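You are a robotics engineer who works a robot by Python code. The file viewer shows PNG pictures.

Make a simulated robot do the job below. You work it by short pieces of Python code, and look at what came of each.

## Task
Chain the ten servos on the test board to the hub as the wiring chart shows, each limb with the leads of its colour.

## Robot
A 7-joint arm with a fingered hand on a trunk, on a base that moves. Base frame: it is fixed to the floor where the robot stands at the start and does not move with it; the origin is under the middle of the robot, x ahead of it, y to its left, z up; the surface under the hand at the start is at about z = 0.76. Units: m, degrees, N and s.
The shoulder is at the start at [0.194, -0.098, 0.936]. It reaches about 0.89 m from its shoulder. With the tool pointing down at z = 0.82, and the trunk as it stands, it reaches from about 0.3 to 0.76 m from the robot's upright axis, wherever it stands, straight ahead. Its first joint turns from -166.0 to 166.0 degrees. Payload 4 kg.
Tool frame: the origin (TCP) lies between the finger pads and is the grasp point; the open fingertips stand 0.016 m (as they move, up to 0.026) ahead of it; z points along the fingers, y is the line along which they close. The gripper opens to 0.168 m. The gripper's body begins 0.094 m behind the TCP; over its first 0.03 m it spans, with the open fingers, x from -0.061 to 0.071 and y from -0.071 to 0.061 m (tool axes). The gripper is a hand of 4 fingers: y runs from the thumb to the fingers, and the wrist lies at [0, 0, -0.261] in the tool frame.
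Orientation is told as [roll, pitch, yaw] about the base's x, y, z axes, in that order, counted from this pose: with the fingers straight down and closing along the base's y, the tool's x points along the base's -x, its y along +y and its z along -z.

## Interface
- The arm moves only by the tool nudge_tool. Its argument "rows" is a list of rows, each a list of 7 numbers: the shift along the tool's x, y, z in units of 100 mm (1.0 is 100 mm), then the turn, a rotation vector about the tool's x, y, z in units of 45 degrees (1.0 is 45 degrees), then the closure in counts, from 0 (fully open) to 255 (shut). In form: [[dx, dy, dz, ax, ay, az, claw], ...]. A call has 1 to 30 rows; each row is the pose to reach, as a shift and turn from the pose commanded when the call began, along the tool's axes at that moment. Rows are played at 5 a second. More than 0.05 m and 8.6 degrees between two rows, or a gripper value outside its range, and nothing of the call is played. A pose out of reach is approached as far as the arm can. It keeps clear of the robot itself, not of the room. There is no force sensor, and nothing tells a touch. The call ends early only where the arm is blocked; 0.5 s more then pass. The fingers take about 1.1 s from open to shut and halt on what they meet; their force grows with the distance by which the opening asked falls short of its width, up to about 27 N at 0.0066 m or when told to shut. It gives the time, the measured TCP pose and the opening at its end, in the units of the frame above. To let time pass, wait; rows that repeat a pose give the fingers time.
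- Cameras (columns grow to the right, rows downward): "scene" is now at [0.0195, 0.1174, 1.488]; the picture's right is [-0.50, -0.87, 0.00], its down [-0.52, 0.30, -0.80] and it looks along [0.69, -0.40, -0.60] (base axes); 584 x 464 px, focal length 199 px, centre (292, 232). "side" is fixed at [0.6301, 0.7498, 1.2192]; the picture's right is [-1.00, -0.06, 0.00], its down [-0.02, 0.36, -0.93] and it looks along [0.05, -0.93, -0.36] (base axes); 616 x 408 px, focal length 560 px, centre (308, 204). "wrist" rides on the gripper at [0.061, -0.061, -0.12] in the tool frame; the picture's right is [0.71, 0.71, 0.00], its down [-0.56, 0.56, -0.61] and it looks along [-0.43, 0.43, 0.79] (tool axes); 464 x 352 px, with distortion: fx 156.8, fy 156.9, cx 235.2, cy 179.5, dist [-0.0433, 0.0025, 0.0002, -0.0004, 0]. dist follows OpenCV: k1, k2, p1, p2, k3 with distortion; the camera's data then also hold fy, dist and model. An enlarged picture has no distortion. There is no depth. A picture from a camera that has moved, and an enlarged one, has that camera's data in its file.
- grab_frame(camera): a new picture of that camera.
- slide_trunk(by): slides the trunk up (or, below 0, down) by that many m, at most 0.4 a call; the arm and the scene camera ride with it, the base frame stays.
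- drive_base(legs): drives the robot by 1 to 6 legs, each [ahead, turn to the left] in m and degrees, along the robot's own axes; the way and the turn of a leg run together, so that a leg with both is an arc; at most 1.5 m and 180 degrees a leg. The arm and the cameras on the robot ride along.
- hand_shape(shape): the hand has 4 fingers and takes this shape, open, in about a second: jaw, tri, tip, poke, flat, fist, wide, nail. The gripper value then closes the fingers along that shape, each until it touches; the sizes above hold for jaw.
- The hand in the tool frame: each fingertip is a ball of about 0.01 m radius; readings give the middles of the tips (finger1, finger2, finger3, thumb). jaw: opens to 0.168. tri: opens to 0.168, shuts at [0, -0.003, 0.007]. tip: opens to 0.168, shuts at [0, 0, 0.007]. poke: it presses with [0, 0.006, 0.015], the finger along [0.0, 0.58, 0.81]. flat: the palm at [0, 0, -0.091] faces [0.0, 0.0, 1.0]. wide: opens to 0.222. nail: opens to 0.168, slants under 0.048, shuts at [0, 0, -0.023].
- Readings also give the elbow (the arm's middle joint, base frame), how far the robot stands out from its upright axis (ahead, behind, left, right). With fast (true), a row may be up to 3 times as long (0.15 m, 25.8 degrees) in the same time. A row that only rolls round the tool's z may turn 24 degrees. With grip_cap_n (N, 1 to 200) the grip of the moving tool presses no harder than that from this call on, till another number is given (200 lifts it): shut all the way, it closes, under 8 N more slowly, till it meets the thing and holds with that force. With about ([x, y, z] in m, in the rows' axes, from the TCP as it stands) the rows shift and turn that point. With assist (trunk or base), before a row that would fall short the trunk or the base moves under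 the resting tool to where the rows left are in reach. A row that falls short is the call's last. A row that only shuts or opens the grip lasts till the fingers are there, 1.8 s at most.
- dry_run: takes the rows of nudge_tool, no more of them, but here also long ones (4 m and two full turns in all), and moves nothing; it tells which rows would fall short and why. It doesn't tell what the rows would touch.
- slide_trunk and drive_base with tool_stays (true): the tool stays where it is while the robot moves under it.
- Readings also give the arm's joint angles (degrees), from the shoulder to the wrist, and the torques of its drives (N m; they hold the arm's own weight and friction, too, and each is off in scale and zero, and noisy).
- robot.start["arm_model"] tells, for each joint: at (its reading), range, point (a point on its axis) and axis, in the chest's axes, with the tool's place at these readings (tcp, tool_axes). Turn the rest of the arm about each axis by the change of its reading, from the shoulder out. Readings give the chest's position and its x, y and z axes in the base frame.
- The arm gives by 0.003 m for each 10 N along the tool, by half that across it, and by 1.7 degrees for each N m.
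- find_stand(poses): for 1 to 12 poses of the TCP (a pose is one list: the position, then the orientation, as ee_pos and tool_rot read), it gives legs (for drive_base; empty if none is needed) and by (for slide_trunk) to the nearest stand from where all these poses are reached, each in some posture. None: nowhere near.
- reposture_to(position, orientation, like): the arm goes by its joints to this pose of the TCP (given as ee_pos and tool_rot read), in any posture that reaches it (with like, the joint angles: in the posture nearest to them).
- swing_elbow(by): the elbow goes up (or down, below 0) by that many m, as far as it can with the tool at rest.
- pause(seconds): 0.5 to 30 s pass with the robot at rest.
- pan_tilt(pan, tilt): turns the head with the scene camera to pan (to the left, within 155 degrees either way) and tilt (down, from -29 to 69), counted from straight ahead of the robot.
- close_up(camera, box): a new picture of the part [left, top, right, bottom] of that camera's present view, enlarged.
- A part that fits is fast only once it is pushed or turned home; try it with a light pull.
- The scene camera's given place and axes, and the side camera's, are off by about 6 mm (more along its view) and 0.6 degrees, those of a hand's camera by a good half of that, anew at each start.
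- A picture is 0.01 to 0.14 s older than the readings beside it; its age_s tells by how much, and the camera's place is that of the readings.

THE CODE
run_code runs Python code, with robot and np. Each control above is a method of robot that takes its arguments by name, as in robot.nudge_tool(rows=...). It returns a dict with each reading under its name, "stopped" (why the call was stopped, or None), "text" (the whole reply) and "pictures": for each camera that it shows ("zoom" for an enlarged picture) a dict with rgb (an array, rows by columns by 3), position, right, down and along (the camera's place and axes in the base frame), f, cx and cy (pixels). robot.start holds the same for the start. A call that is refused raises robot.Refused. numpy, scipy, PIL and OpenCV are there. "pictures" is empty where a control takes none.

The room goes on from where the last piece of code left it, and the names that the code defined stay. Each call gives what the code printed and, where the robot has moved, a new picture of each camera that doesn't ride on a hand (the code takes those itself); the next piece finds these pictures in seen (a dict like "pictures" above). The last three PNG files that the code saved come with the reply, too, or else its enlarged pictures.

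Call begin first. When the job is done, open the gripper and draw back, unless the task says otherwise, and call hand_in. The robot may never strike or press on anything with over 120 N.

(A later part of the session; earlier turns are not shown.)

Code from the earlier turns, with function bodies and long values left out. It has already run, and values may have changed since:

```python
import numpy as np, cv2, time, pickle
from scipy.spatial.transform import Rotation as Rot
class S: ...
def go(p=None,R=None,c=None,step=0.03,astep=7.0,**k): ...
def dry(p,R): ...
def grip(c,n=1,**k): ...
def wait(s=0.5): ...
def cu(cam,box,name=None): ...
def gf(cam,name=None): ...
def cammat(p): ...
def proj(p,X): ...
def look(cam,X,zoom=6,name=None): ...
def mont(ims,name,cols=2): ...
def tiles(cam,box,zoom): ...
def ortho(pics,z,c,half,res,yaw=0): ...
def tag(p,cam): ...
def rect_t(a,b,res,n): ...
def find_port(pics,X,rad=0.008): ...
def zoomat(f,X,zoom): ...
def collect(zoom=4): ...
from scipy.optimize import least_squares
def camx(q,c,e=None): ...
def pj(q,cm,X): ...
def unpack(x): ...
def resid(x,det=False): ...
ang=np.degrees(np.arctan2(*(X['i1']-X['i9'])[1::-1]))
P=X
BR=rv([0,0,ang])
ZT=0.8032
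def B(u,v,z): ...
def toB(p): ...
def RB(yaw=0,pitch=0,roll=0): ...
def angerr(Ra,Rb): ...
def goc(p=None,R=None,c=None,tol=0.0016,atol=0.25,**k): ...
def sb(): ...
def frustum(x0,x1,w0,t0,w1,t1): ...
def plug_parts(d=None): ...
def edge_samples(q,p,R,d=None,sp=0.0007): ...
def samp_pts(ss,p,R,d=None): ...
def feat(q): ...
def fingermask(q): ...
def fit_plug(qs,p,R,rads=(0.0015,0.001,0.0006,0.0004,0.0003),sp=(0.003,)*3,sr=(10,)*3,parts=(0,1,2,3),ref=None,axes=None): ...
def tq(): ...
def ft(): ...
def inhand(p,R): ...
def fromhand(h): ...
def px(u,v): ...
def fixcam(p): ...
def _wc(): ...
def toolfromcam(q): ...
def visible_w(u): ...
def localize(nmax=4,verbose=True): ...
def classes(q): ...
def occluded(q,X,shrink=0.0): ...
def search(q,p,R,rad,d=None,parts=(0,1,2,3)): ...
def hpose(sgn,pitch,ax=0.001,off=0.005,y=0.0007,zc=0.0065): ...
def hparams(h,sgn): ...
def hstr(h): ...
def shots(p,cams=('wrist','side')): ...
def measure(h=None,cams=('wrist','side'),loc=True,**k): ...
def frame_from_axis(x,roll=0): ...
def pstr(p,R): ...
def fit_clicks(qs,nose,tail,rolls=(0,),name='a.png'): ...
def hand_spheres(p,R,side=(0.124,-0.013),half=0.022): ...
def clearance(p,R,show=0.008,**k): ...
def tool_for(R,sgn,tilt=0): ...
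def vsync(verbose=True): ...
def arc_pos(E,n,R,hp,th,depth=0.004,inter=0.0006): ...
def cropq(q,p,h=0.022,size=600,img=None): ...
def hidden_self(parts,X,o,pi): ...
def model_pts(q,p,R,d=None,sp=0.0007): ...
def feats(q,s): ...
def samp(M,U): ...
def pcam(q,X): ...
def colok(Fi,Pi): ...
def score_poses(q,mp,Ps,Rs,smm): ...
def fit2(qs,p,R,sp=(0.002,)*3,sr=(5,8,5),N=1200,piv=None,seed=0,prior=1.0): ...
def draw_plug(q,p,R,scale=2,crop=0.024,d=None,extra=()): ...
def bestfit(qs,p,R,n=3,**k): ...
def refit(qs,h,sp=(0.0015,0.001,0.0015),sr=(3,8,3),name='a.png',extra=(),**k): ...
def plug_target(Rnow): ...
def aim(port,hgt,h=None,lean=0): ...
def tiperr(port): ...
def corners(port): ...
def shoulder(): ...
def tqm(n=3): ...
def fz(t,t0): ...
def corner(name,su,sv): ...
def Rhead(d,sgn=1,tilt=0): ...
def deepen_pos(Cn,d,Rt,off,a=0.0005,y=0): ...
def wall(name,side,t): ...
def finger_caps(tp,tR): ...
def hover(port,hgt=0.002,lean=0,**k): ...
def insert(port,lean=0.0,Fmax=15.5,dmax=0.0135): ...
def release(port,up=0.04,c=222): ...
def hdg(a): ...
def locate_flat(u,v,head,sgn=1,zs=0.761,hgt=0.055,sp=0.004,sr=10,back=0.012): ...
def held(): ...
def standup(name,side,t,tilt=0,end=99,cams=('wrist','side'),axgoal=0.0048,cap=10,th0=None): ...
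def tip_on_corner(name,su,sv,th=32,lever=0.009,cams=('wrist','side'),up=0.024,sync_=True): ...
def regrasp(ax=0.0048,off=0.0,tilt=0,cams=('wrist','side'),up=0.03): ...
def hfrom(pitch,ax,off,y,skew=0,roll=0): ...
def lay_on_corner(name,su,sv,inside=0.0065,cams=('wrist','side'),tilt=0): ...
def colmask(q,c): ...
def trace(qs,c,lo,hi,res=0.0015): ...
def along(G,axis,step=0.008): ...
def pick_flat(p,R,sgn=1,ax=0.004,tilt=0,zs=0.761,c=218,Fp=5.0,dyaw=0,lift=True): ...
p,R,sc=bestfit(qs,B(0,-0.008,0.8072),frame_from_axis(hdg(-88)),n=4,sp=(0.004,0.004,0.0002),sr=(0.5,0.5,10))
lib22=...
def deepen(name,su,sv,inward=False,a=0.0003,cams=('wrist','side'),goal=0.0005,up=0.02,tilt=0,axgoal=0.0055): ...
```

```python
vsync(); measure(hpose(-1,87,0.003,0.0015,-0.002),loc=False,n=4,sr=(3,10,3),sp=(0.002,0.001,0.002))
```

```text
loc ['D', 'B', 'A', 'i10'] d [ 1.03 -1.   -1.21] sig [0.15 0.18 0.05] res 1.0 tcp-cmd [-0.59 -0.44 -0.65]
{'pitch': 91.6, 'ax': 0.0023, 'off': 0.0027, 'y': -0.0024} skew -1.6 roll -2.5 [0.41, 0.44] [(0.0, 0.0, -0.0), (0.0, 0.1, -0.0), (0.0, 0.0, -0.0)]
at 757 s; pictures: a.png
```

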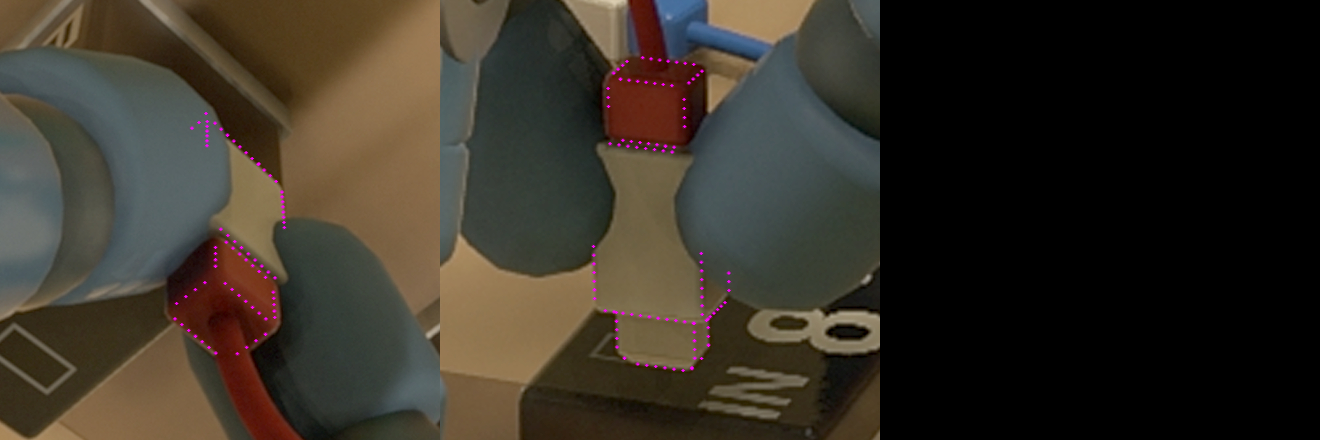

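```python
def held():
    f=np.array(S.r['fingertips'])
    if f[1,1]-f[3,1]<0.0168: raise RuntimeError('plug lost '+ft())
way=[(B(0.08,-0.07,0.93),RB(-80)),(B(0.14,0.0,0.985),RB(-45)),(B(0.15,0.056,0.995),RB(0)),(B(0.145,0.10,0.975),RB(50)),(B(0.132,0.112,0.93),RB(88))]
for p_,R_ in way: print(clearance(p_,R_,side=(0.097,0.004),half=0.013,show=0.02))
print(dry(*way[2])); 
for p_,R_ in way: go(p_,R_,step=0.008,astep=4)
sb(); I=[look('side',B(0.12,0.06,0.87),3)]
goc(B(0.132,0.112,0.845),RB(88),step=0.006); vsync(); I.append(look('side',B(0.12,0.06,0.87),3)); mont(I,'b.png')
measure(loc=False,sr=(2,6,2))
```

```text
{}
{}
{}
{}
{}
every row is in reach
fingertips at the last pose, as now bent (base frame): [[0.719, 0.008, 0.99], [0.813, -0.014, 0.989], [0.903, -0.051, 0.991], [0.807, -0.033, 0.99]]
t 772.0 B [0.1335 0.1133 0.9311] cmdB [0.132 0.112 0.93 ] rotB [ 0.  0. 88.] w 0.0054 q [-7.2, 13.7, 50.6, 39.3, -71.7, 90.0, -95.4]
goc off [-0.4814  1.029   1.5   ] [-0.0335 -0.0942 -0.2471]
loc ['i2', 'o3'] d [ 1.05 -0.87 -0.1 ] sig [0.17 0.22 0.13] res 0.0 tcp-cmd [-0.87  0.09  0.12]
{'pitch': 90.9, 'ax': 0.0026, 'off': 0.0024, 'y': -0.0029} skew 1.7 roll -1.1 [0.43, 0.28] [(0.1, 0.3, -0.1), (0.0, 0.3, -1.4)]
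at 778 s; pictures: scene, side, b.png, a.png
```

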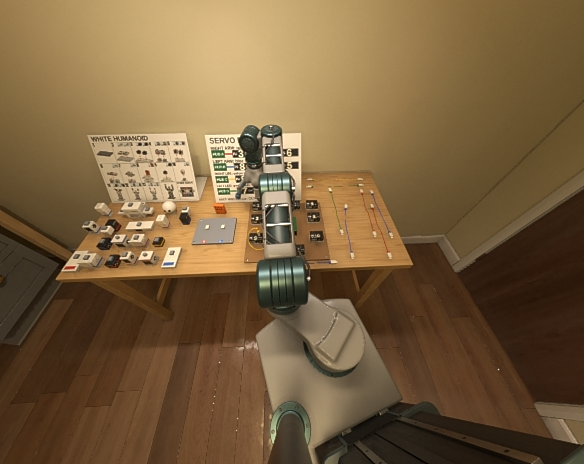

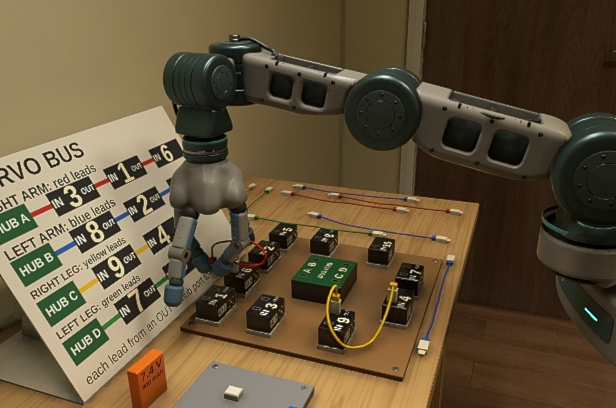

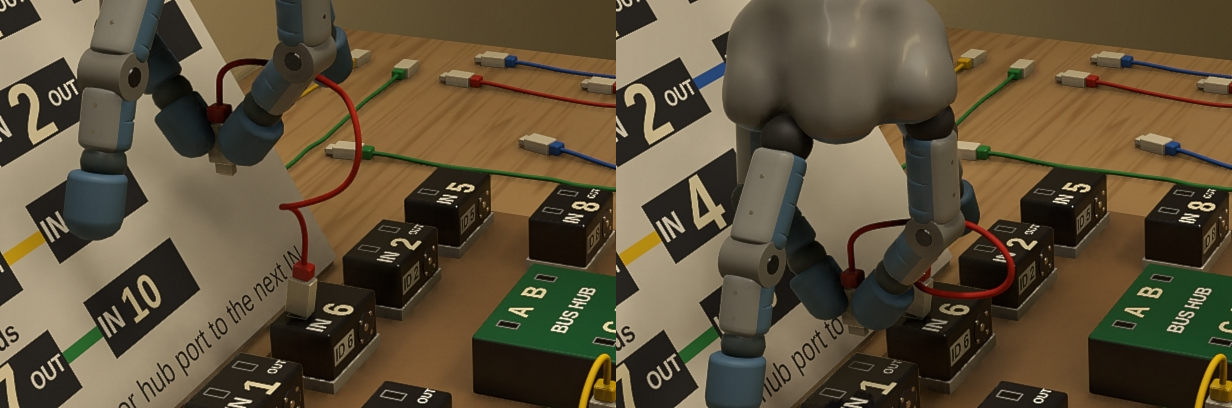

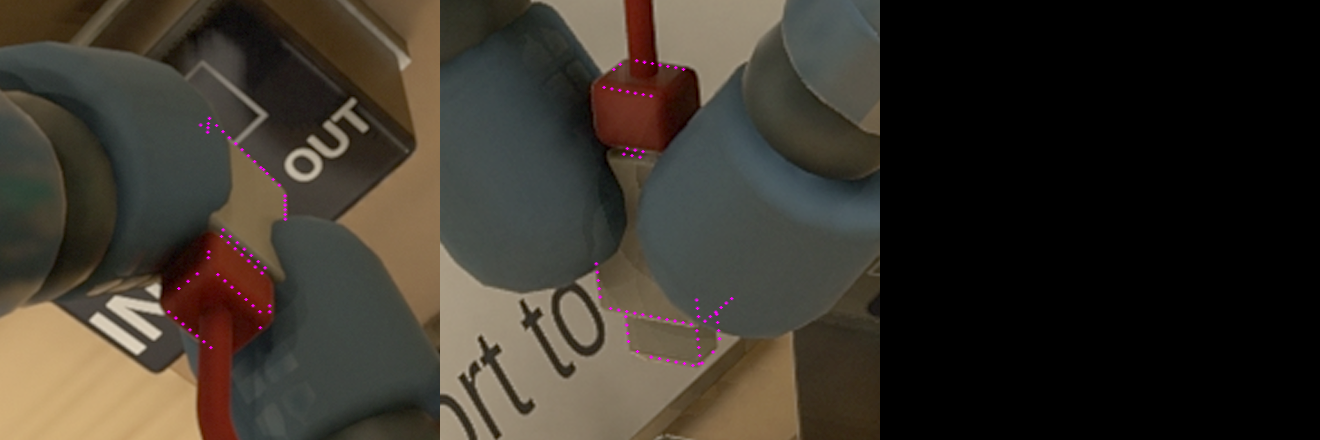

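```python
e,a=hover('o1',sr=(1.5,4,1.5),sp=(0.001,0.0007,0.001)); I0=S.ims; sb()
if max(abs(e[0]),abs(e[1]))<1.5:
    ok=insert('o1'); mont(I0+S.ims,'b.png',4)
    if ok: print(release('o1'))
```

```text
rot [-1.7 -0.9 91.1] {'side+1/s6': np.float64(2.5), 'pinch+1/s1': np.float64(1.7), 'pinch-1/s1': np.float64(2.5)}
localize: no ports
{'pitch': 91.8, 'ax': 0.0036, 'off': 0.002, 'y': -0.0028} skew 2.0 roll -1.7 [0.46, 0.16] [(2.1, 2.8, -2.0), (2.1, 3.0, -2.8)]
  o1: tip du -1.89 dv -1.58 dz 2.04 mm; tilt about u -0.9 v 0.4 yaw -0.9
t 780.9 B [0.1274 0.1124 0.8323] cmdB [0.1291 0.1141 0.8313] rotB [-1.6 -0.9 90.9] w 0.0054 q [-42.7, 59.2, 74.5, 14.2, -70.9, 89.0, -109.1]
at 781 s; pictures: scene, side, a.png
```

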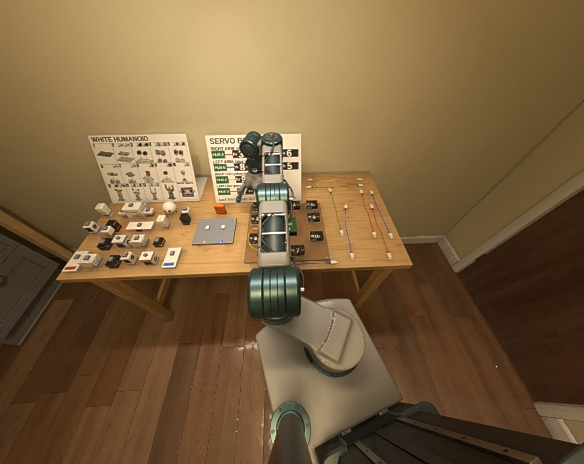

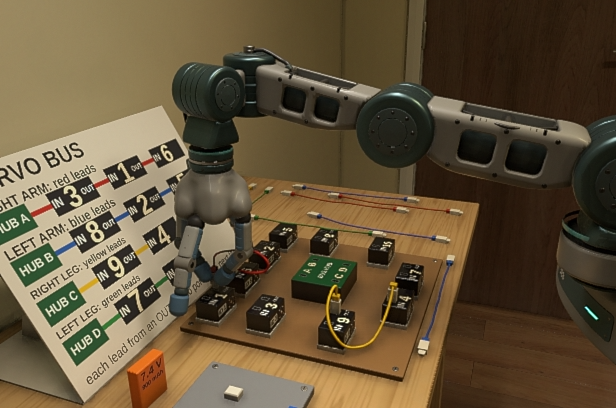

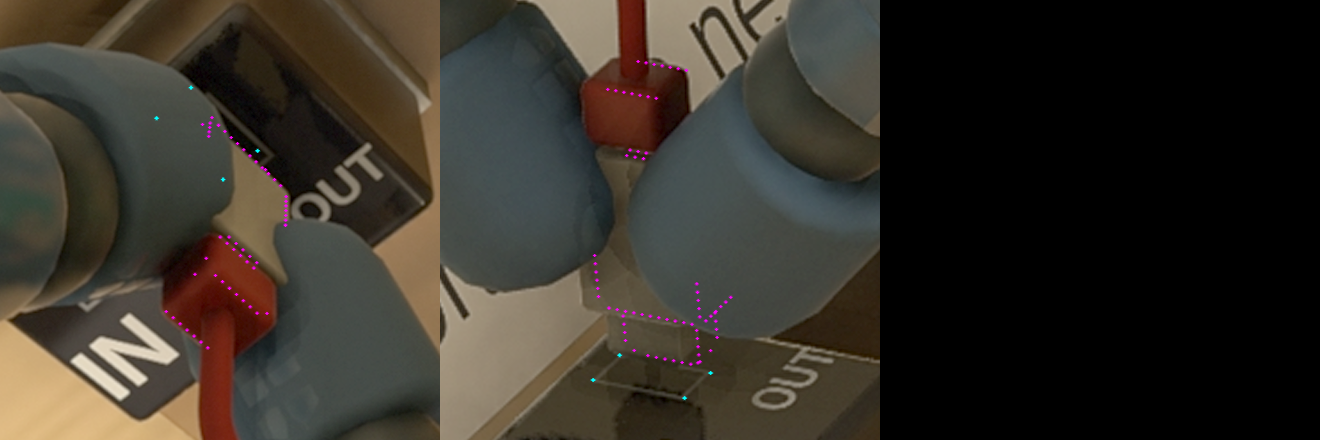

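```python
lib24=r'''
def _hp(im):
    g=np.log(im.astype(np.float32).mean(2)+25); return cv2.GaussianBlur(g,(0,0),2.2)-cv2.GaussianBlur(g,(0,0),9)
LM={}
def mk_landmarks():
    L={}
    for k in P:
        if k[0]=='i': L['IN'+k[1:]]=(P[k]+BR@[-0.0165,0.005,0],(0.006,0.0065)); L['N'+k[1:]]=(P[k]+BR@[-0.0165,-0.0135,0],(0.0075,0.006))
        if k[0]=='o': L['OUT'+k[1:]]=(P[k]+BR@[-0.0163,-0.0048,0],(0.0045,0.0072))
    for k,(u,v) in dict(hA=(0.026,0.0115),hB=(0.026,-0.0115),hC=(-0.026,0.0115),hD=(-0.026,-0.0115),hBUS=(0,0.013),hHUB=(0,-0.013)).items(): L[k]=(B(u,v,ZT),(0.008,0.008))
    for k,(X,hf) in L.items():
        im,_=ortho(S.side0,ZT,X,[hf[0]+0.003,hf[1]+0.003],0.0001,ang); LM[k]=(X,hf,_hp(im)[30:-30,30:-30])
def find_lm(q,k,rad=0.004):
    X,hf,T=LM[k]; im,w=ortho([q],ZT,X,[hf[0]+rad+0.002,hf[1]+rad+0.002],0.0001,ang); m=cv2.matchTemplate(_hp(im)[20:-20,20:-20],T,cv2.TM_CCOEFF_NORMED); _,sc,_,(u,v)=cv2.minMaxLoc(m)
    if not(0<u<m.shape[1]-1 and 0<v<m.shape[0]-1): return X,0
    du=0.5*(m[v,u-1]-m[v,u+1])/(m[v,u-1]-2*m[v,u]+m[v,u+1]); dv=0.5*(m[v-1,u]-m[v+1,u])/(m[v-1,u]-2*m[v,u]+m[v+1,u])
    return X+BR@[rad-(v+dv)*0.0001,rad-(u+du)*0.0001,0],sc
def localize(nmax=4,verbose=True):
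    S.corr=None; f=gf('wrist'); obs=[]; pics=[]; f['caps']=finger_caps(S.p,S.R)
    pts={k:P[k] for k in P if k not in S.used}; pts.update({k:v[0] for k,v in LM.items()})
    def ok(X):
        if (X-f['position'])@f['along']<0.03: return False
        u=proj(f,X); return 22<u[0]<442 and 12<u[1]<232 and not occluded(f,X[None],-0.001)[0] and (X-f['position'])[2]/np.linalg.norm(X-f['position'])<-0.5
    cand=sorted([k for k in pts if ok(pts[k])],key=lambda k:np.linalg.norm(pts[k]-f['position']))
    for k in cand:
        X=pts[k]; inn=[q for q in pics if (np.abs(proj(q,X)-[232,176])<[185,135]).all()]
        if not inn:
            if len(pics)>=nmax+3 or (len(pics)>=nmax and len(obs)>=7): continue
            pics.append(zoomat(f,X,4)); inn=[pics[-1]]
        Y,s=find_lm(inn[0],k) if k in LM else find_port(inn[:1],X,rad=0.004)[:2]
        if s>0.72: obs.append((k,inn[0],proj(inn[0],Y),0.35 if k in LM else 0.15))
    if not obs:
        print('localize: nothing seen'); S.p,S.R=toolfromcam(f); return None
    def rs(e):
        Rm=Rot.from_rotvec(e[3:]).as_matrix()
        return np.r_[np.ravel([(pj(q,(q['position']+e[:3],cammat(q)@Rm.T,q['f']),pts[k])-uv)/sg for k,q,uv,sg in obs]),e[:3]/0.0009,e[3:]/0.0013]
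    s=least_squares(rs,np.zeros(6),loss='soft_l1',x_scale=1e-3); s=least_squares(rs,s.x,loss='cauchy',f_scale=2,x_scale=1e-3); e=s.x; cov=np.sqrt(np.diag(np.linalg.inv(s.jac.T@s.jac)))
    S.corr=(f['raw'][0].copy(),e[:3],Rot.from_rotvec(e[3:]).as_matrix()); fixcam(f); S.p,S.R=toolfromcam(f); S.lsig=cov[:3]
    if verbose or cov[:3].max()>0.0005: print('loc',len(obs),'d',(e[:3]*1e3).round(1),'sig',(cov[:3]*1e3).round(2),'res',np.abs(s.fun[:-6]).max().round(1),'tcp-cmd',((S.p-S.cp)@BR*1e3).round(2))
    S.lobs=[(o[0],r.round(1)) for o,r in zip(obs,s.fun[:-6].reshape(-1,2))]
    return e
'''
open('lib24.py','w').write(lib24); exec(lib24); mk_landmarks()
vsync(); print(S.lobs)
measure(hfrom(91,0.0025,0.0025,-0.0028,1,-1),loc=False,sr=(1.5,4,1.5),sp=(0.001,0.0007,0.001),extra=corners('o1')); tiperr('o1')
```

```text
loc 7 d [ 1.4  1.  -0.5] sig [0.22 0.2  0.13] res 24.6 tcp-cmd [-0.53 -0.09  0.53]
[('N6', array([-0.1, -0.1])), ('OUT1', array([-0.2,  0.6])), ('i2', array([ 10.8, -24.6])), ('IN2', array([0.4, 1. ])), ('IN1', array([-0.1, -0.5])), ('N2', array([-0.3, -0.4])), ('OUT2', array([-0.8, -0. ]))]
{'pitch': 91.7, 'ax': 0.0026, 'off': 0.0025, 'y': -0.0029} skew 1.5 roll -0.9 [0.47, 0.24] [(0.0, 0.5, -1.1), (0.0, 0.4, -1.2)]
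  o1: tip du -0.48 dv -0.49 dz 2.60 mm; tilt about u -0.8 v -0.1 yaw -0.2
at 781 s; pictures: a.png
```

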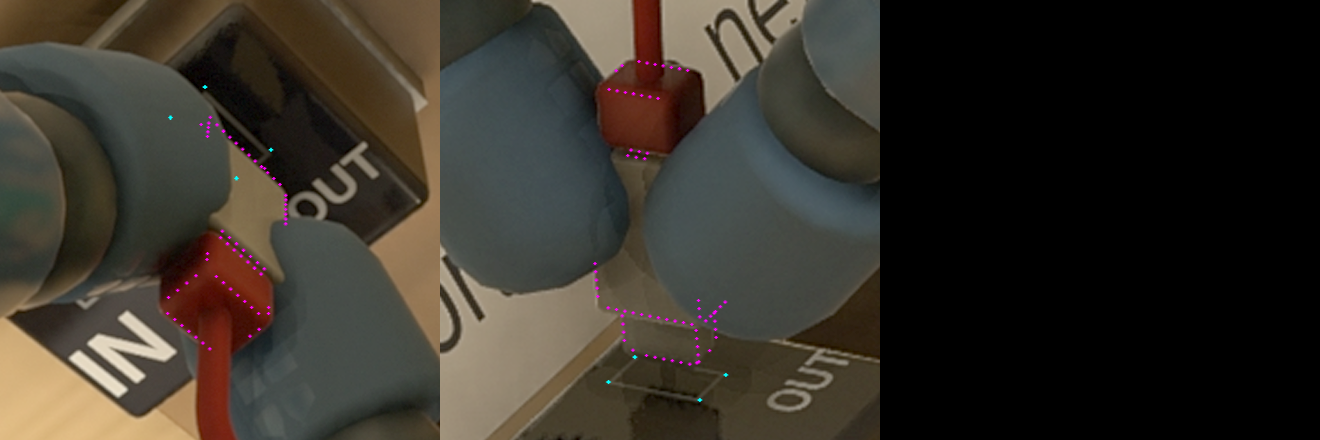

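```python
ok=insert('o1')
if ok: print(release('o1'))
cu('side',[170,200,350,320],'b.png');
```

```text
push [(2, 3.0, 0.3), (4, 5.4, 1.8), (6, 7.9, 3.8), (8, 9.9, 5.0), (9, 10.7, 6.2), (10, 8.6, 7.3), (11, 8.3, 7.3)]
{'pitch': 96.3, 'ax': 0.0013, 'off': 0.0026, 'y': -0.0026} skew 0.6 roll -0.7 [0.52, 0.13] [(0.2, 1.5, -4.9), (0.1, 1.8, -5.7)]
  o1: tip du 0.16 dv -0.83 dz -5.63 mm; tilt about u -4.8 v -1.2 yaw -0.1
at 791 s; pictures: scene, side, a.png, b.png
```

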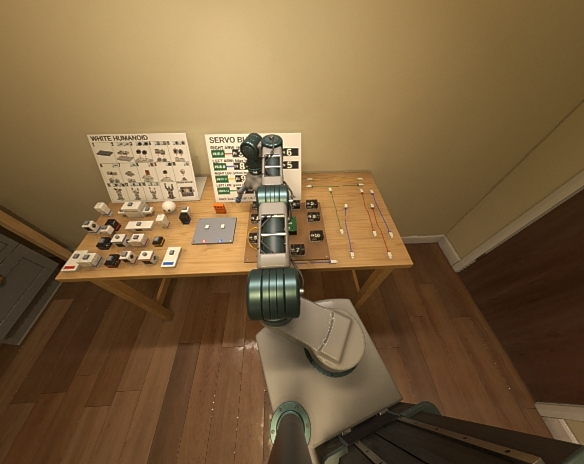

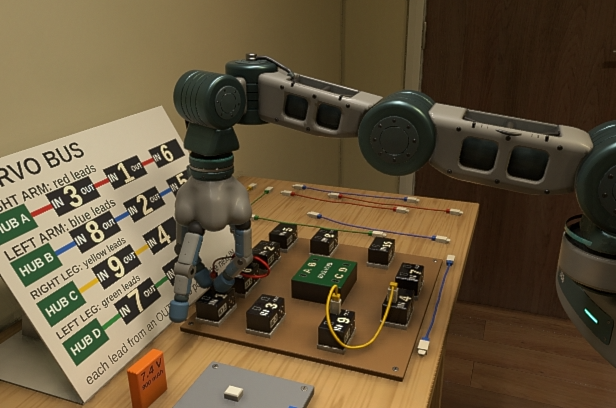

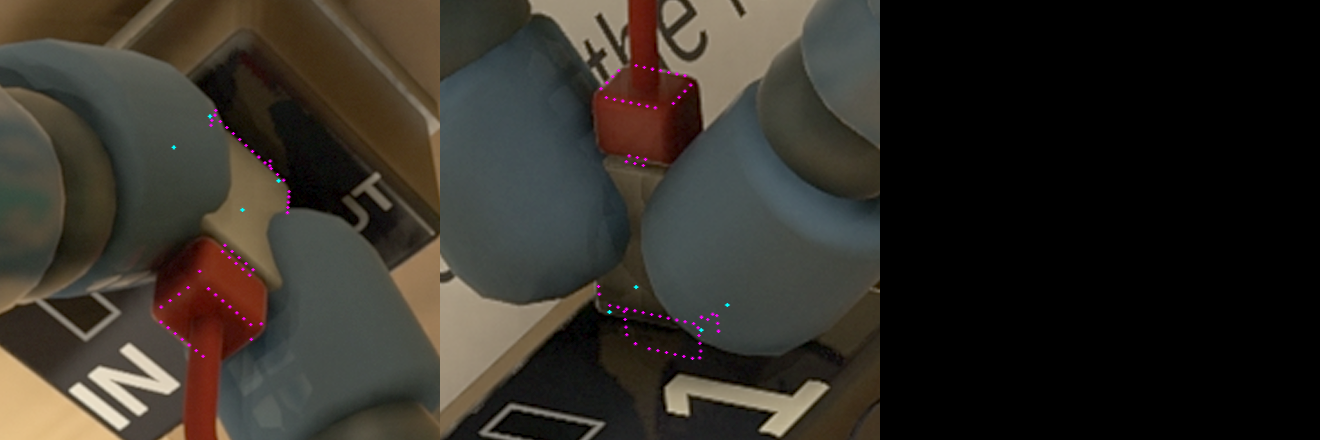

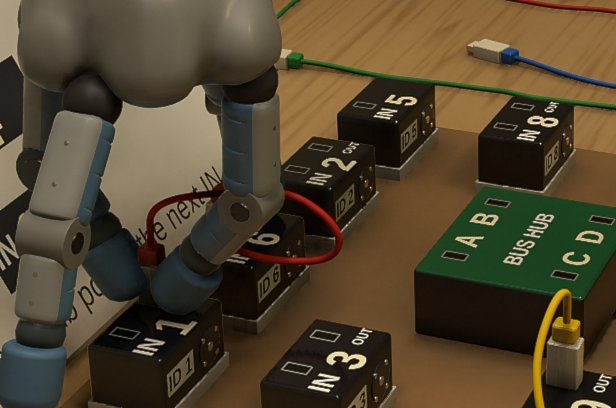

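```python
lib25=r'''
def release(port,up=0.045,c=222):
    pt,lat,t0,d=S.ins; log=[]; z=S.cp.copy(); zero=None
    for dz in np.arange(0.002,0.0091,0.001):
        go(z+[0,0,dz],step=0.001); F=fz(tqm(1),t0); log.append(F)
        if zero is None and F<1: zero=S.cp.copy()
        if F<-2.8: break
    print('pull',log)
    if F>-2.8: print('NO HOLD'); return False
    go(zero-[0,0,0.001],step=0.001); grip(c); wait(0.5); S.used.add(port)
    go(S.cp+[0,0,up],step=0.005); wait(0.5); return verify(port)
def verify(port,name='c.png',cams=('wrist','side'),loc=True):
    if loc: localize(verbose=False)
    pp=P[port]+[0,0,0.010]; Rp=np.c_[[0,0,-1.],BR[:,0],np.cross([0,0,-1.],BR[:,0])]
    qs=shots(pp,cams); p,R,sc=bestfit(qs,pp,Rp,n=2,sp=(0.0015,0.0004,0.0004),sr=(2,3,3)); S.pl=(p,R); print('verify',sc,end=''); e,a=tiperr(port)
    S.ims=[draw_plug(q,p,R,extra=corners(port)) for q in qs]
    if name: mont(S.ims,name)
    return bool(e[2]<-6.5)
'''
open('lib25.py','w').write(lib25); exec(lib25)
print(release('o1')); cu('side',[170,200,350,320],'b.png');
```

```text
pull [5.2, 4.8, 0.8, -2.1, -2.9]
verify [0.4, 0.35]  o1: tip du -0.22 dv -0.10 dz -5.99 mm; tilt about u -2.1 v -0.1 yaw -1.0
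False
at 801 s; pictures: scene, side, c.png, b.png
```

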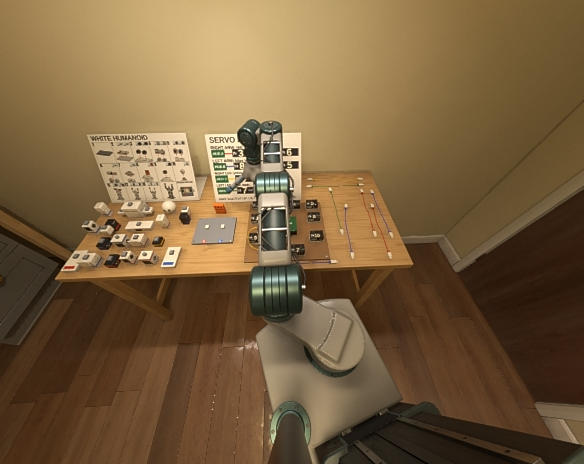

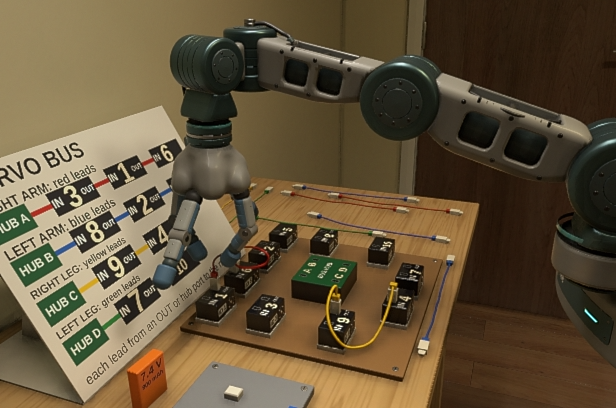

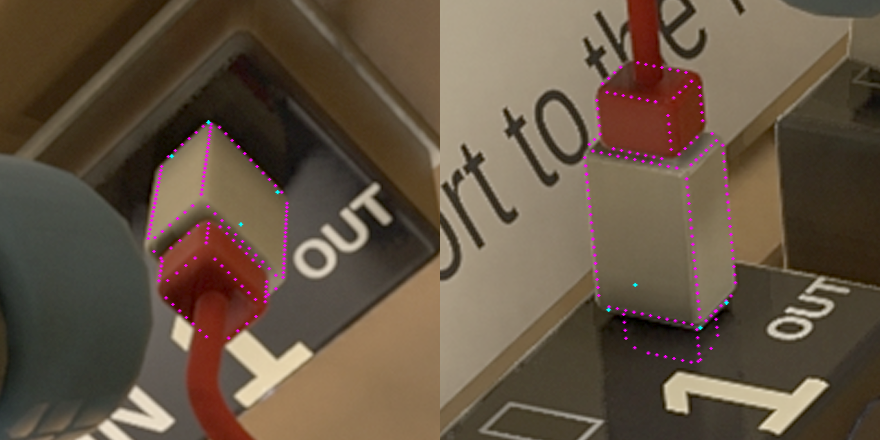

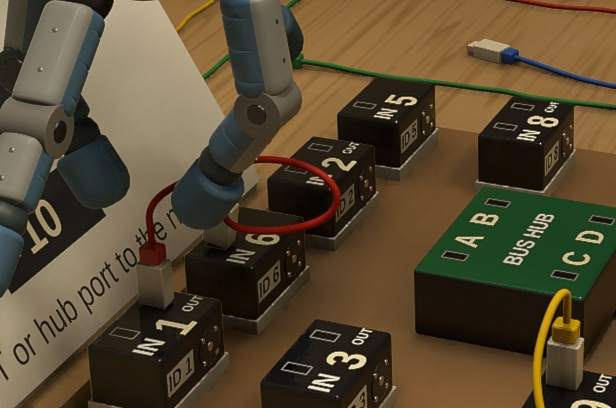

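```python
def depth_side(port,colour):
    S.colour=colour; pp=P[port]+[0,0,0.010]; Rp=np.c_[[0,0,-1.],BR[:,0],np.cross([0,0,-1.],BR[:,0])]
    qs=shots(pp,('side',)); p,R,sc=bestfit(qs,pp,Rp,n=2,sp=(0.002,0.0003,0.0001),sr=(2,1,3)); S.pl=(p,R); print(sc,end=''); tiperr(port); return draw_plug(qs[0],p,R,extra=corners(port))
mont([depth_side('o9','yellow'),depth_side('i4','yellow'),depth_side('o1','red')],'a.png',3)
```

```text
[0.43]  o9: tip du -0.03 dv 0.03 dz -6.97 mm; tilt about u 0.1 v -0.9 yaw -0.5
[0.41]  i4: tip du -0.11 dv 0.16 dz -6.78 mm; tilt about u 0.6 v -2.3 yaw -0.2
[0.37]  o1: tip du -0.20 dv 0.01 dz -6.65 mm; tilt about u 0.0 v 0.5 yaw -1.8
at 801 s; pictures: a.png
```

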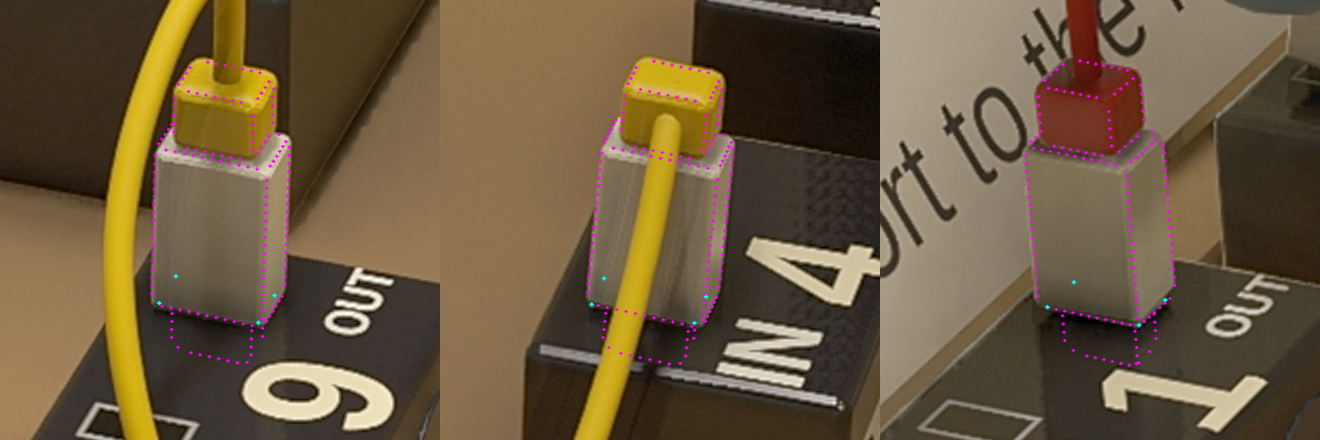

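```python
lib26=r'''
def reseat(port,Rt=None,pose=None,Fgoal=14.5,c=218,up=0.045,cap=10):
    Rt=S.cR if Rt is None else Rt; top=P[port]+[0,0,0.015]
    at=top if pose is None else pose[0]-pose[1][:,0]*0.005
    g=at-Rt@np.array([0,0,0.0065]); print(clearance(g,Rt,side=(0.097,0.004),half=0.02,show=0.003))
    go(np.r_[g[:2],max(S.cp[2],g[2]+0.03)],Rt,c=c,step=0.006); go(g+[0,0,0.02],step=0.005); wait(0.5); vsync(False); go(g,step=0.003); wait(0.5)
    grip(226); grip(255,grip_cap_n=cap); t0=tqm(2); print(ft()); g2=top-Rt@np.array([0,0,0.0065]); log=[]
    if pose is not None: go(np.r_[g2[:2],g[2]-0.001],step=0.001)
    for d in np.arange(0.002,0.0101,0.001):
        go(np.r_[g2[:2],g[2]-d],step=0.001); F=fz(tqm(1),t0); log.append(F)
        if F>Fgoal: break
    print('press',log); z=S.cp.copy(); go(z+[0,0,0.0035],step=0.001); wait(0.5); grip(222); wait(0.5); go(S.cp+[0,0,up],step=0.005); wait(0.5)
    return verify(port)
'''
open('lib26.py','w').write(lib26); exec(lib26); S.colour='red'
print(reseat('o1',RB(90))); I=S.ims+[depth_side('o1','red')]; mont(I,'a.png',3)
```

```text
{}
w=14.3 f2=[ 0.  12.1  4.6] th=[  0.1 -15.3   5.9] side=[107.2   0.3] z=0.8260 tq=[-26.83, -5.09]
press [5.5, 8.2, 8.7, 10.0, 10.3, 11.9, 12.5, 12.8, 12.2]
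verify [0.34, 0.36]  o1: tip du -0.08 dv -0.02 dz -6.71 mm; tilt about u -0.6 v 1.3 yaw -2.1
True
[0.36]  o1: tip du -0.10 dv 0.15 dz -6.83 mm; tilt about u 0.4 v 1.4 yaw -2.8
at 822 s; pictures: scene, side, c.png, a.png
```

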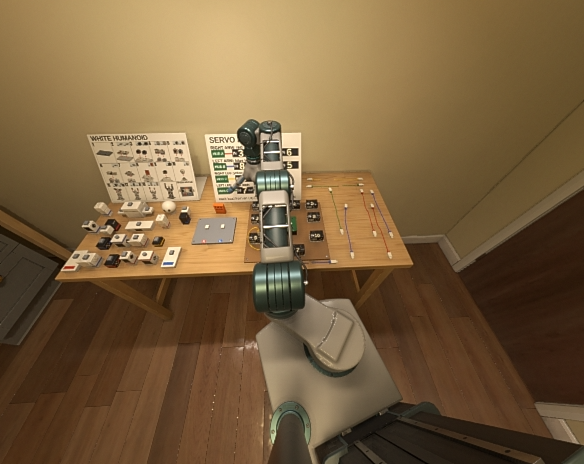

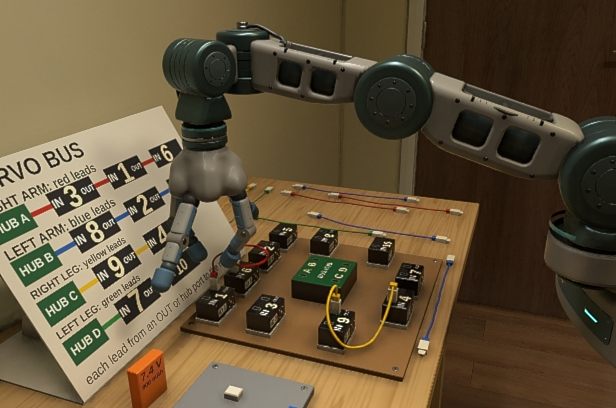

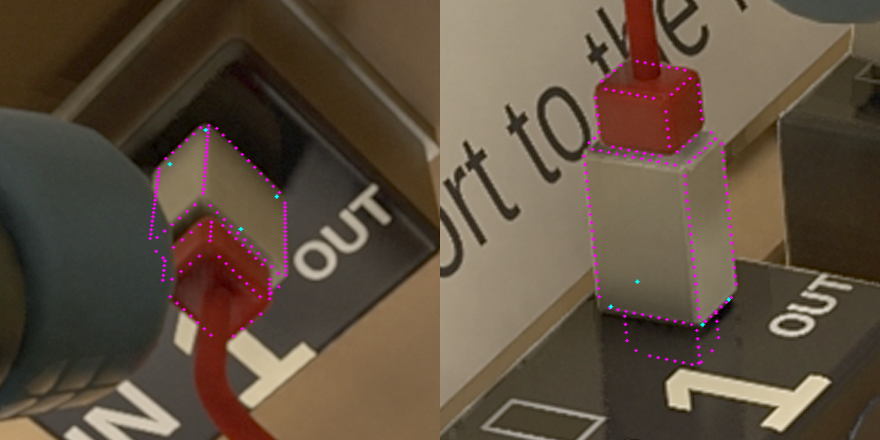

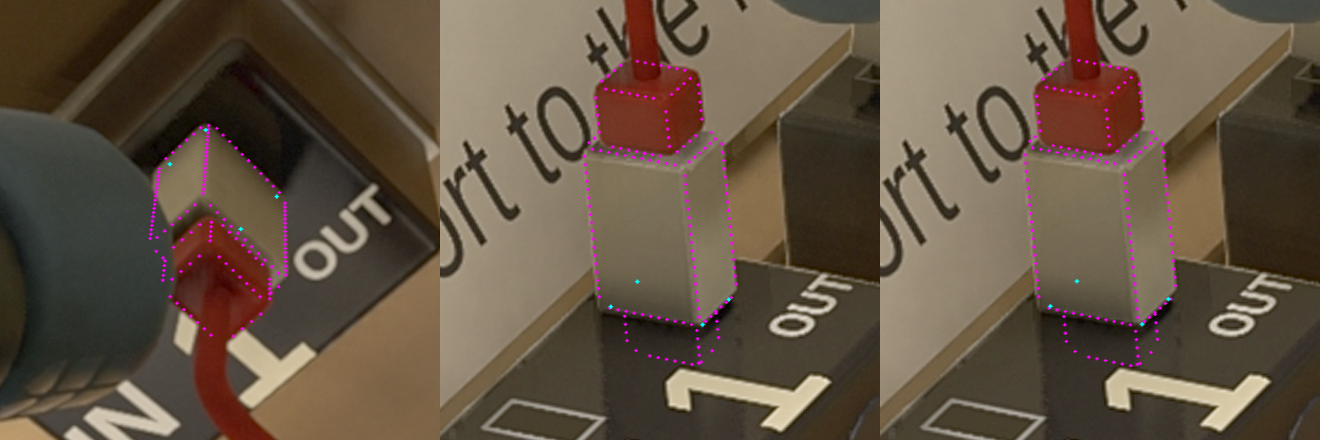

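```python
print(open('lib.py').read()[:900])
sb()
a=look('side',B(0.0,0.0,0.82),2.2); b=look('scene',B(0.05,-0.1,0.8),2.2); c=gf('wrist')
d=look('side',B(0.13,0.07,0.83),6)
mont([a,b,c,d],'a.png',2)
```

```text
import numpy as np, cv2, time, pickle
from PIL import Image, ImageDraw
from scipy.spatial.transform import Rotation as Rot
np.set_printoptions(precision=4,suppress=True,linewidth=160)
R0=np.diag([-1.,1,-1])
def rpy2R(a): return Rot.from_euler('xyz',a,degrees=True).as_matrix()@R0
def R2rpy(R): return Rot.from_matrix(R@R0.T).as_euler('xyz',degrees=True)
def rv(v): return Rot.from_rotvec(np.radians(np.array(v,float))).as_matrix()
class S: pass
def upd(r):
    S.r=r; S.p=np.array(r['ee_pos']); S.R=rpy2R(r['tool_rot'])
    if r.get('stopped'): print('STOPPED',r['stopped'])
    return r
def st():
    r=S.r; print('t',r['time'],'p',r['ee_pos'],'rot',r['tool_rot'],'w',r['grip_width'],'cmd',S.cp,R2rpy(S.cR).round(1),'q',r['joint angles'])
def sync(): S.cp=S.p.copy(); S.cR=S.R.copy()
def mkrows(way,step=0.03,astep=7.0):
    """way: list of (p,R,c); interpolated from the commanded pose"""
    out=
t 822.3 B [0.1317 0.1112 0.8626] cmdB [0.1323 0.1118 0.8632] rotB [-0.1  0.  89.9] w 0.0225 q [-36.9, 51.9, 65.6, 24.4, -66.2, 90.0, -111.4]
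at 822 s; pictures: a.png
```

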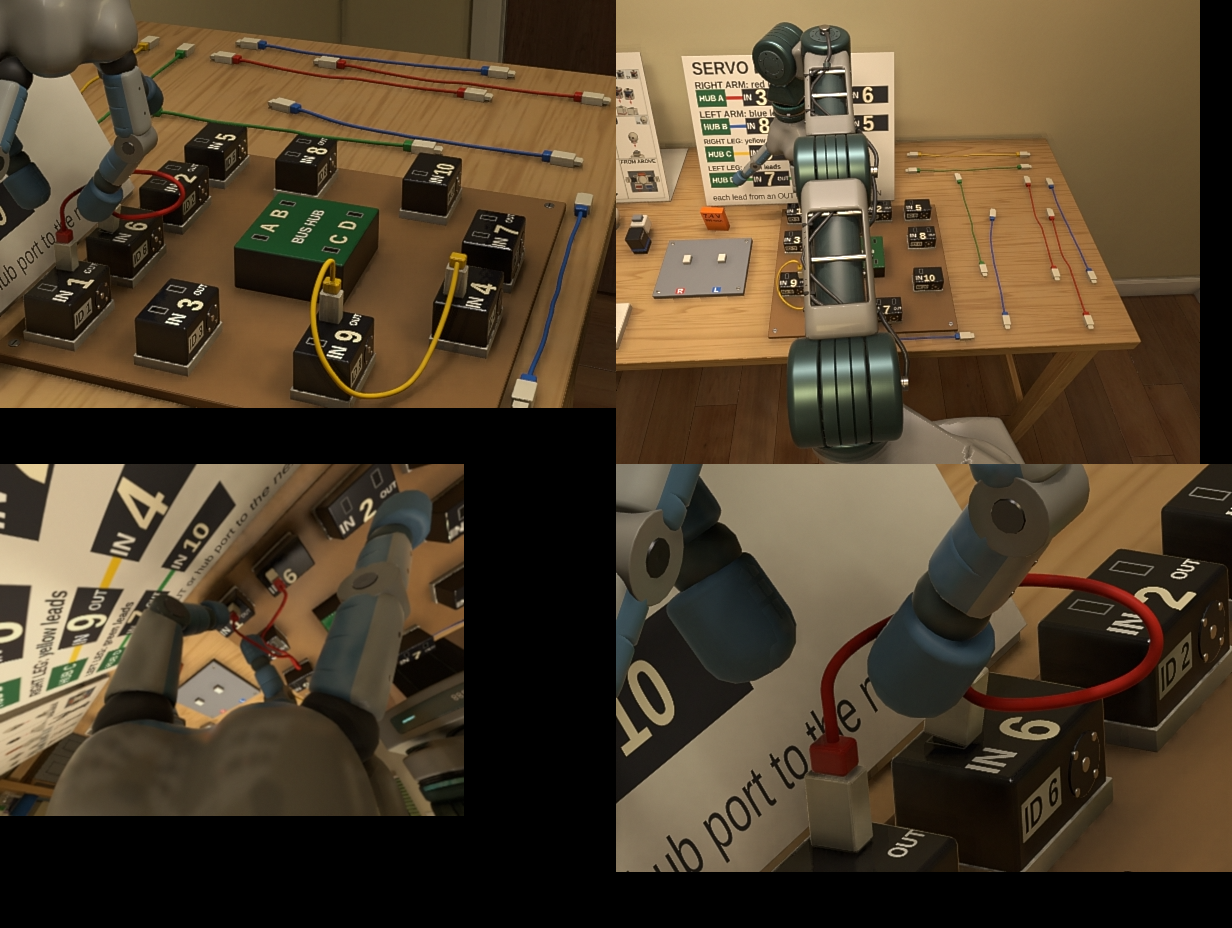

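```python
go(S.cp+[0,0,0.035],step=0.008)
go(B(0.125,0.062,0.898),step=0.01); wait(0.5); vsync(); sb()
pp=P['i6']+[0,0,0.0125]; Rp=np.c_[[0,0,-1.],BR[:,0],np.cross([0,0,-1.],BR[:,0])]
qs=shots(pp); p,R,sc=bestfit(qs,pp,Rp,n=4,sp=(0.002,0.0015,0.0015),sr=(4,8,8)); S.pl=(p,R); print(sc,S.spread); tiperr('i6')
w=look('wrist',pp,2.5); s=look('side',pp+[0,0,0.02],4)
mont([draw_plug(q,p,R,extra=corners('i6')) for q in qs]+[w,s],'a.png',2)
```

```text
loc 15 d [ 0.5 -0.6  0.2] sig [0.23 0.27 0.23] res 7.3 tcp-cmd [-0.56  0.14 -0.21]
t 825.9 B [0.1244 0.0621 0.8978] cmdB [0.1244 0.0621 0.8978] rotB [-0.1 -0.1 89.8] w 0.0224 q [-34.6, 55.2, 57.3, 32.7, -70.6, 90.0, -112.4]
[0.38, 0.28] [(0.3, 0.9, -0.8), (0.3, 1.5, -1.3), (0.3, 1.5, -1.5)]
  i6: tip du 0.61 dv -0.72 dz -4.58 mm; tilt about u -1.2 v -10.3 yaw -0.9
at 826 s; pictures: scene, side, a.png
```

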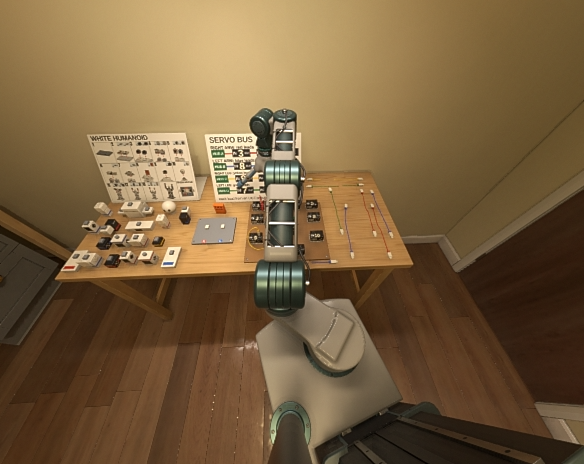

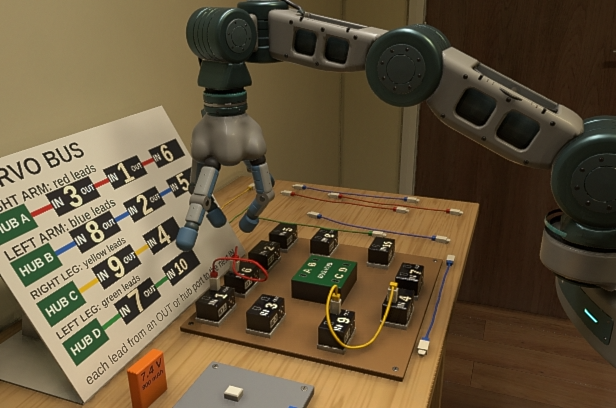

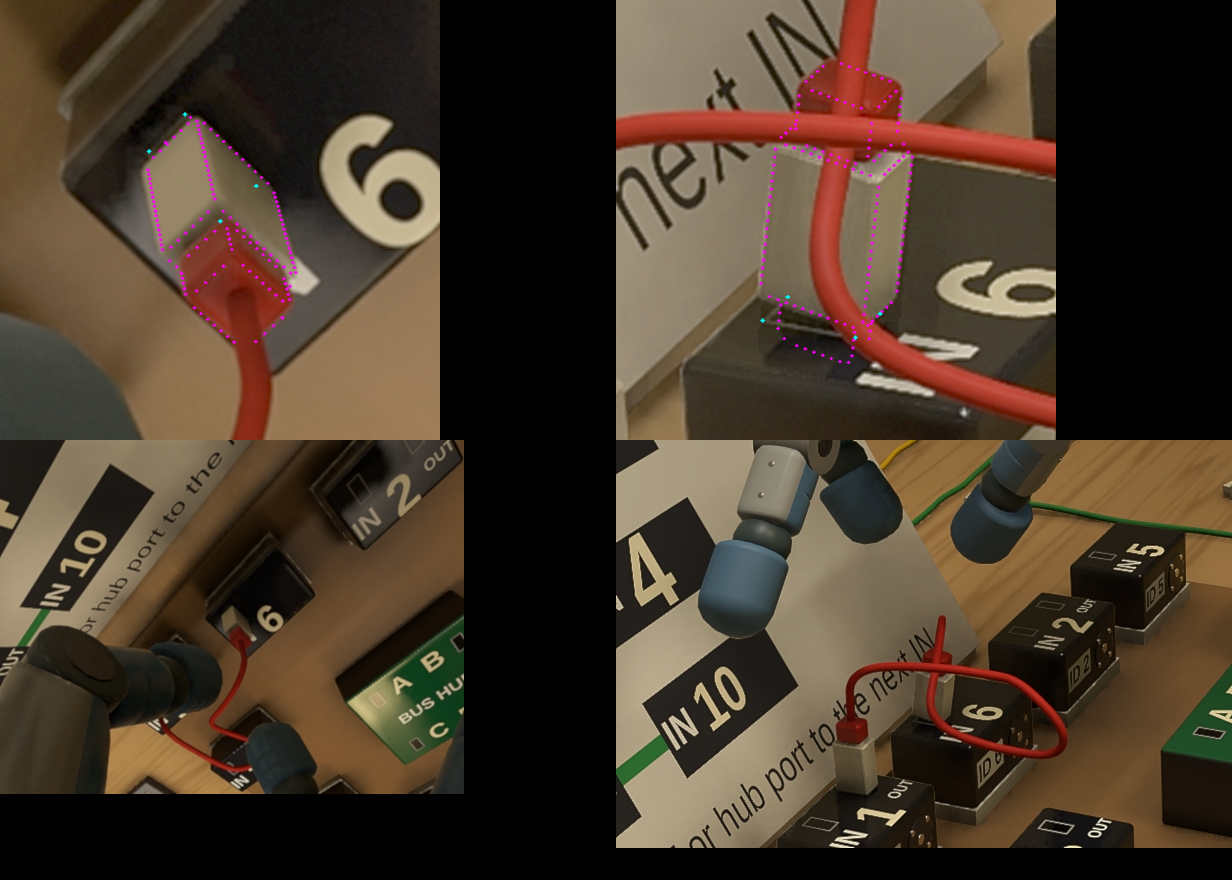

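```python
pose6=(p,R)
w=look('wrist',B(0.11,0.08,0.83),2); s=look('side',B(0.11,0.08,0.83),4)
G=trace([w,s],'red',(0.04,0.02,0.78),(0.16,0.16,0.89))
print(len(G)); print(along(G,0,0.006)); print(along(G,1,0.008))
import matplotlib; matplotlib.use('Agg'); import matplotlib.pyplot as plt
fig,ax=plt.subplots(1,2,figsize=(12,6)); sc_=ax[0].scatter(-G[:,1],G[:,0],c=G[:,2]); plt.colorbar(sc_); ax[0].set_aspect('equal'); ax[1].scatter(-G[:,1],G[:,2],c=G[:,0]); ax[1].set_aspect('equal'); plt.savefig('a.png'); plt.close()
```

```text
1807
[[0.064  0.1145 0.8325 0.0045]
 [0.0685 0.116  0.834  0.006 ]
 [0.076  0.119  0.837  0.03  ]
 [0.0805 0.104  0.837  0.033 ]
 [0.0865 0.1055 0.8377 0.033 ]
 [0.0925 0.1055 0.8475 0.0345]
 [0.0985 0.1055 0.8565 0.042 ]
 [0.1045 0.0935 0.8295 0.0555]
 [0.1105 0.086  0.843  0.06  ]
 [0.1165 0.068  0.84   0.057 ]
 [0.1225 0.0605 0.831  0.0735]
 [0.1285 0.056  0.8295 0.0645]]
[[0.1285 0.0515 0.837  0.0135]
 [0.1255 0.0575 0.8295 0.0495]
 [0.118  0.065  0.81   0.051 ]
 [0.1135 0.074  0.8415 0.0465]
 [0.112  0.0815 0.8422 0.051 ]
 [0.1045 0.0905 0.8475 0.0405]
 [0.106  0.098  0.8385 0.048 ]
 [0.0955 0.1055 0.858  0.0375]
 [0.097  0.113  0.8475 0.066 ]
 [0.085  0.1205 0.837  0.051 ]]
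Traceback (most recent call last):
  File "code111", line 5, in <module>
    import matplotlib; matplotlib.use('Agg'); import matplotlib.pyplot as plt
    ^^^^^^^^^^^^^^^^^
ModuleNotFoundError: No module named 'matplotlib'
at 826 s; pictures: 1922_zoom.png, 1924_zoom.png
```

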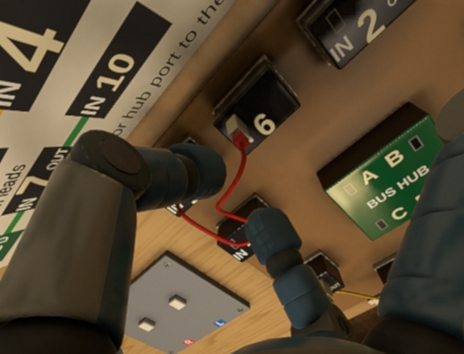

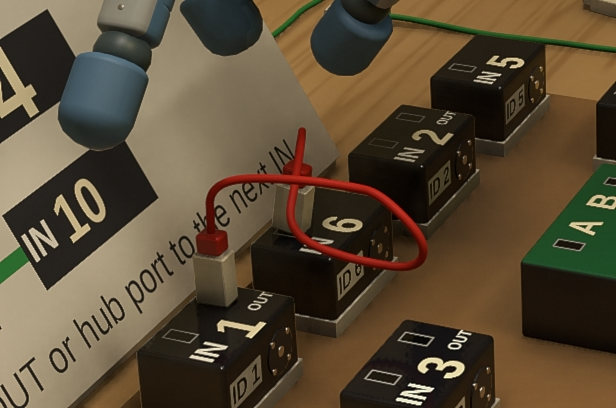

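```python
ok=reseat('i6',RB(90),pose=pose6); print(ok); sb()
```

```text
{'pinch-1/plug_i6': np.float64(0.7)}
w=10.7 f2=[ 0.2 14.3  6.6] th=[ -0.7 -13.4   5.7] side=[108.   -0.3] z=0.8269 tq=[-27.75, -5.06]
press [3.3, 4.8, 6.0, 8.8, 10.1, 9.2, 10.5, 10.4, 11.3]
verify [0.38, 0.28]  i6: tip du 0.10 dv -0.30 dz -7.19 mm; tilt about u 0.7 v -1.3 yaw -1.1
True
t 851.5 B [0.1318 0.0556 0.8656] cmdB [0.1323 0.0557 0.8653] rotB [-0.1  0.  89.8] w 0.022 q [-39.2, 61.2, 66.1, 23.9, -68.0, 90.0, -116.4]
at 852 s; pictures: scene, side, c.png
```

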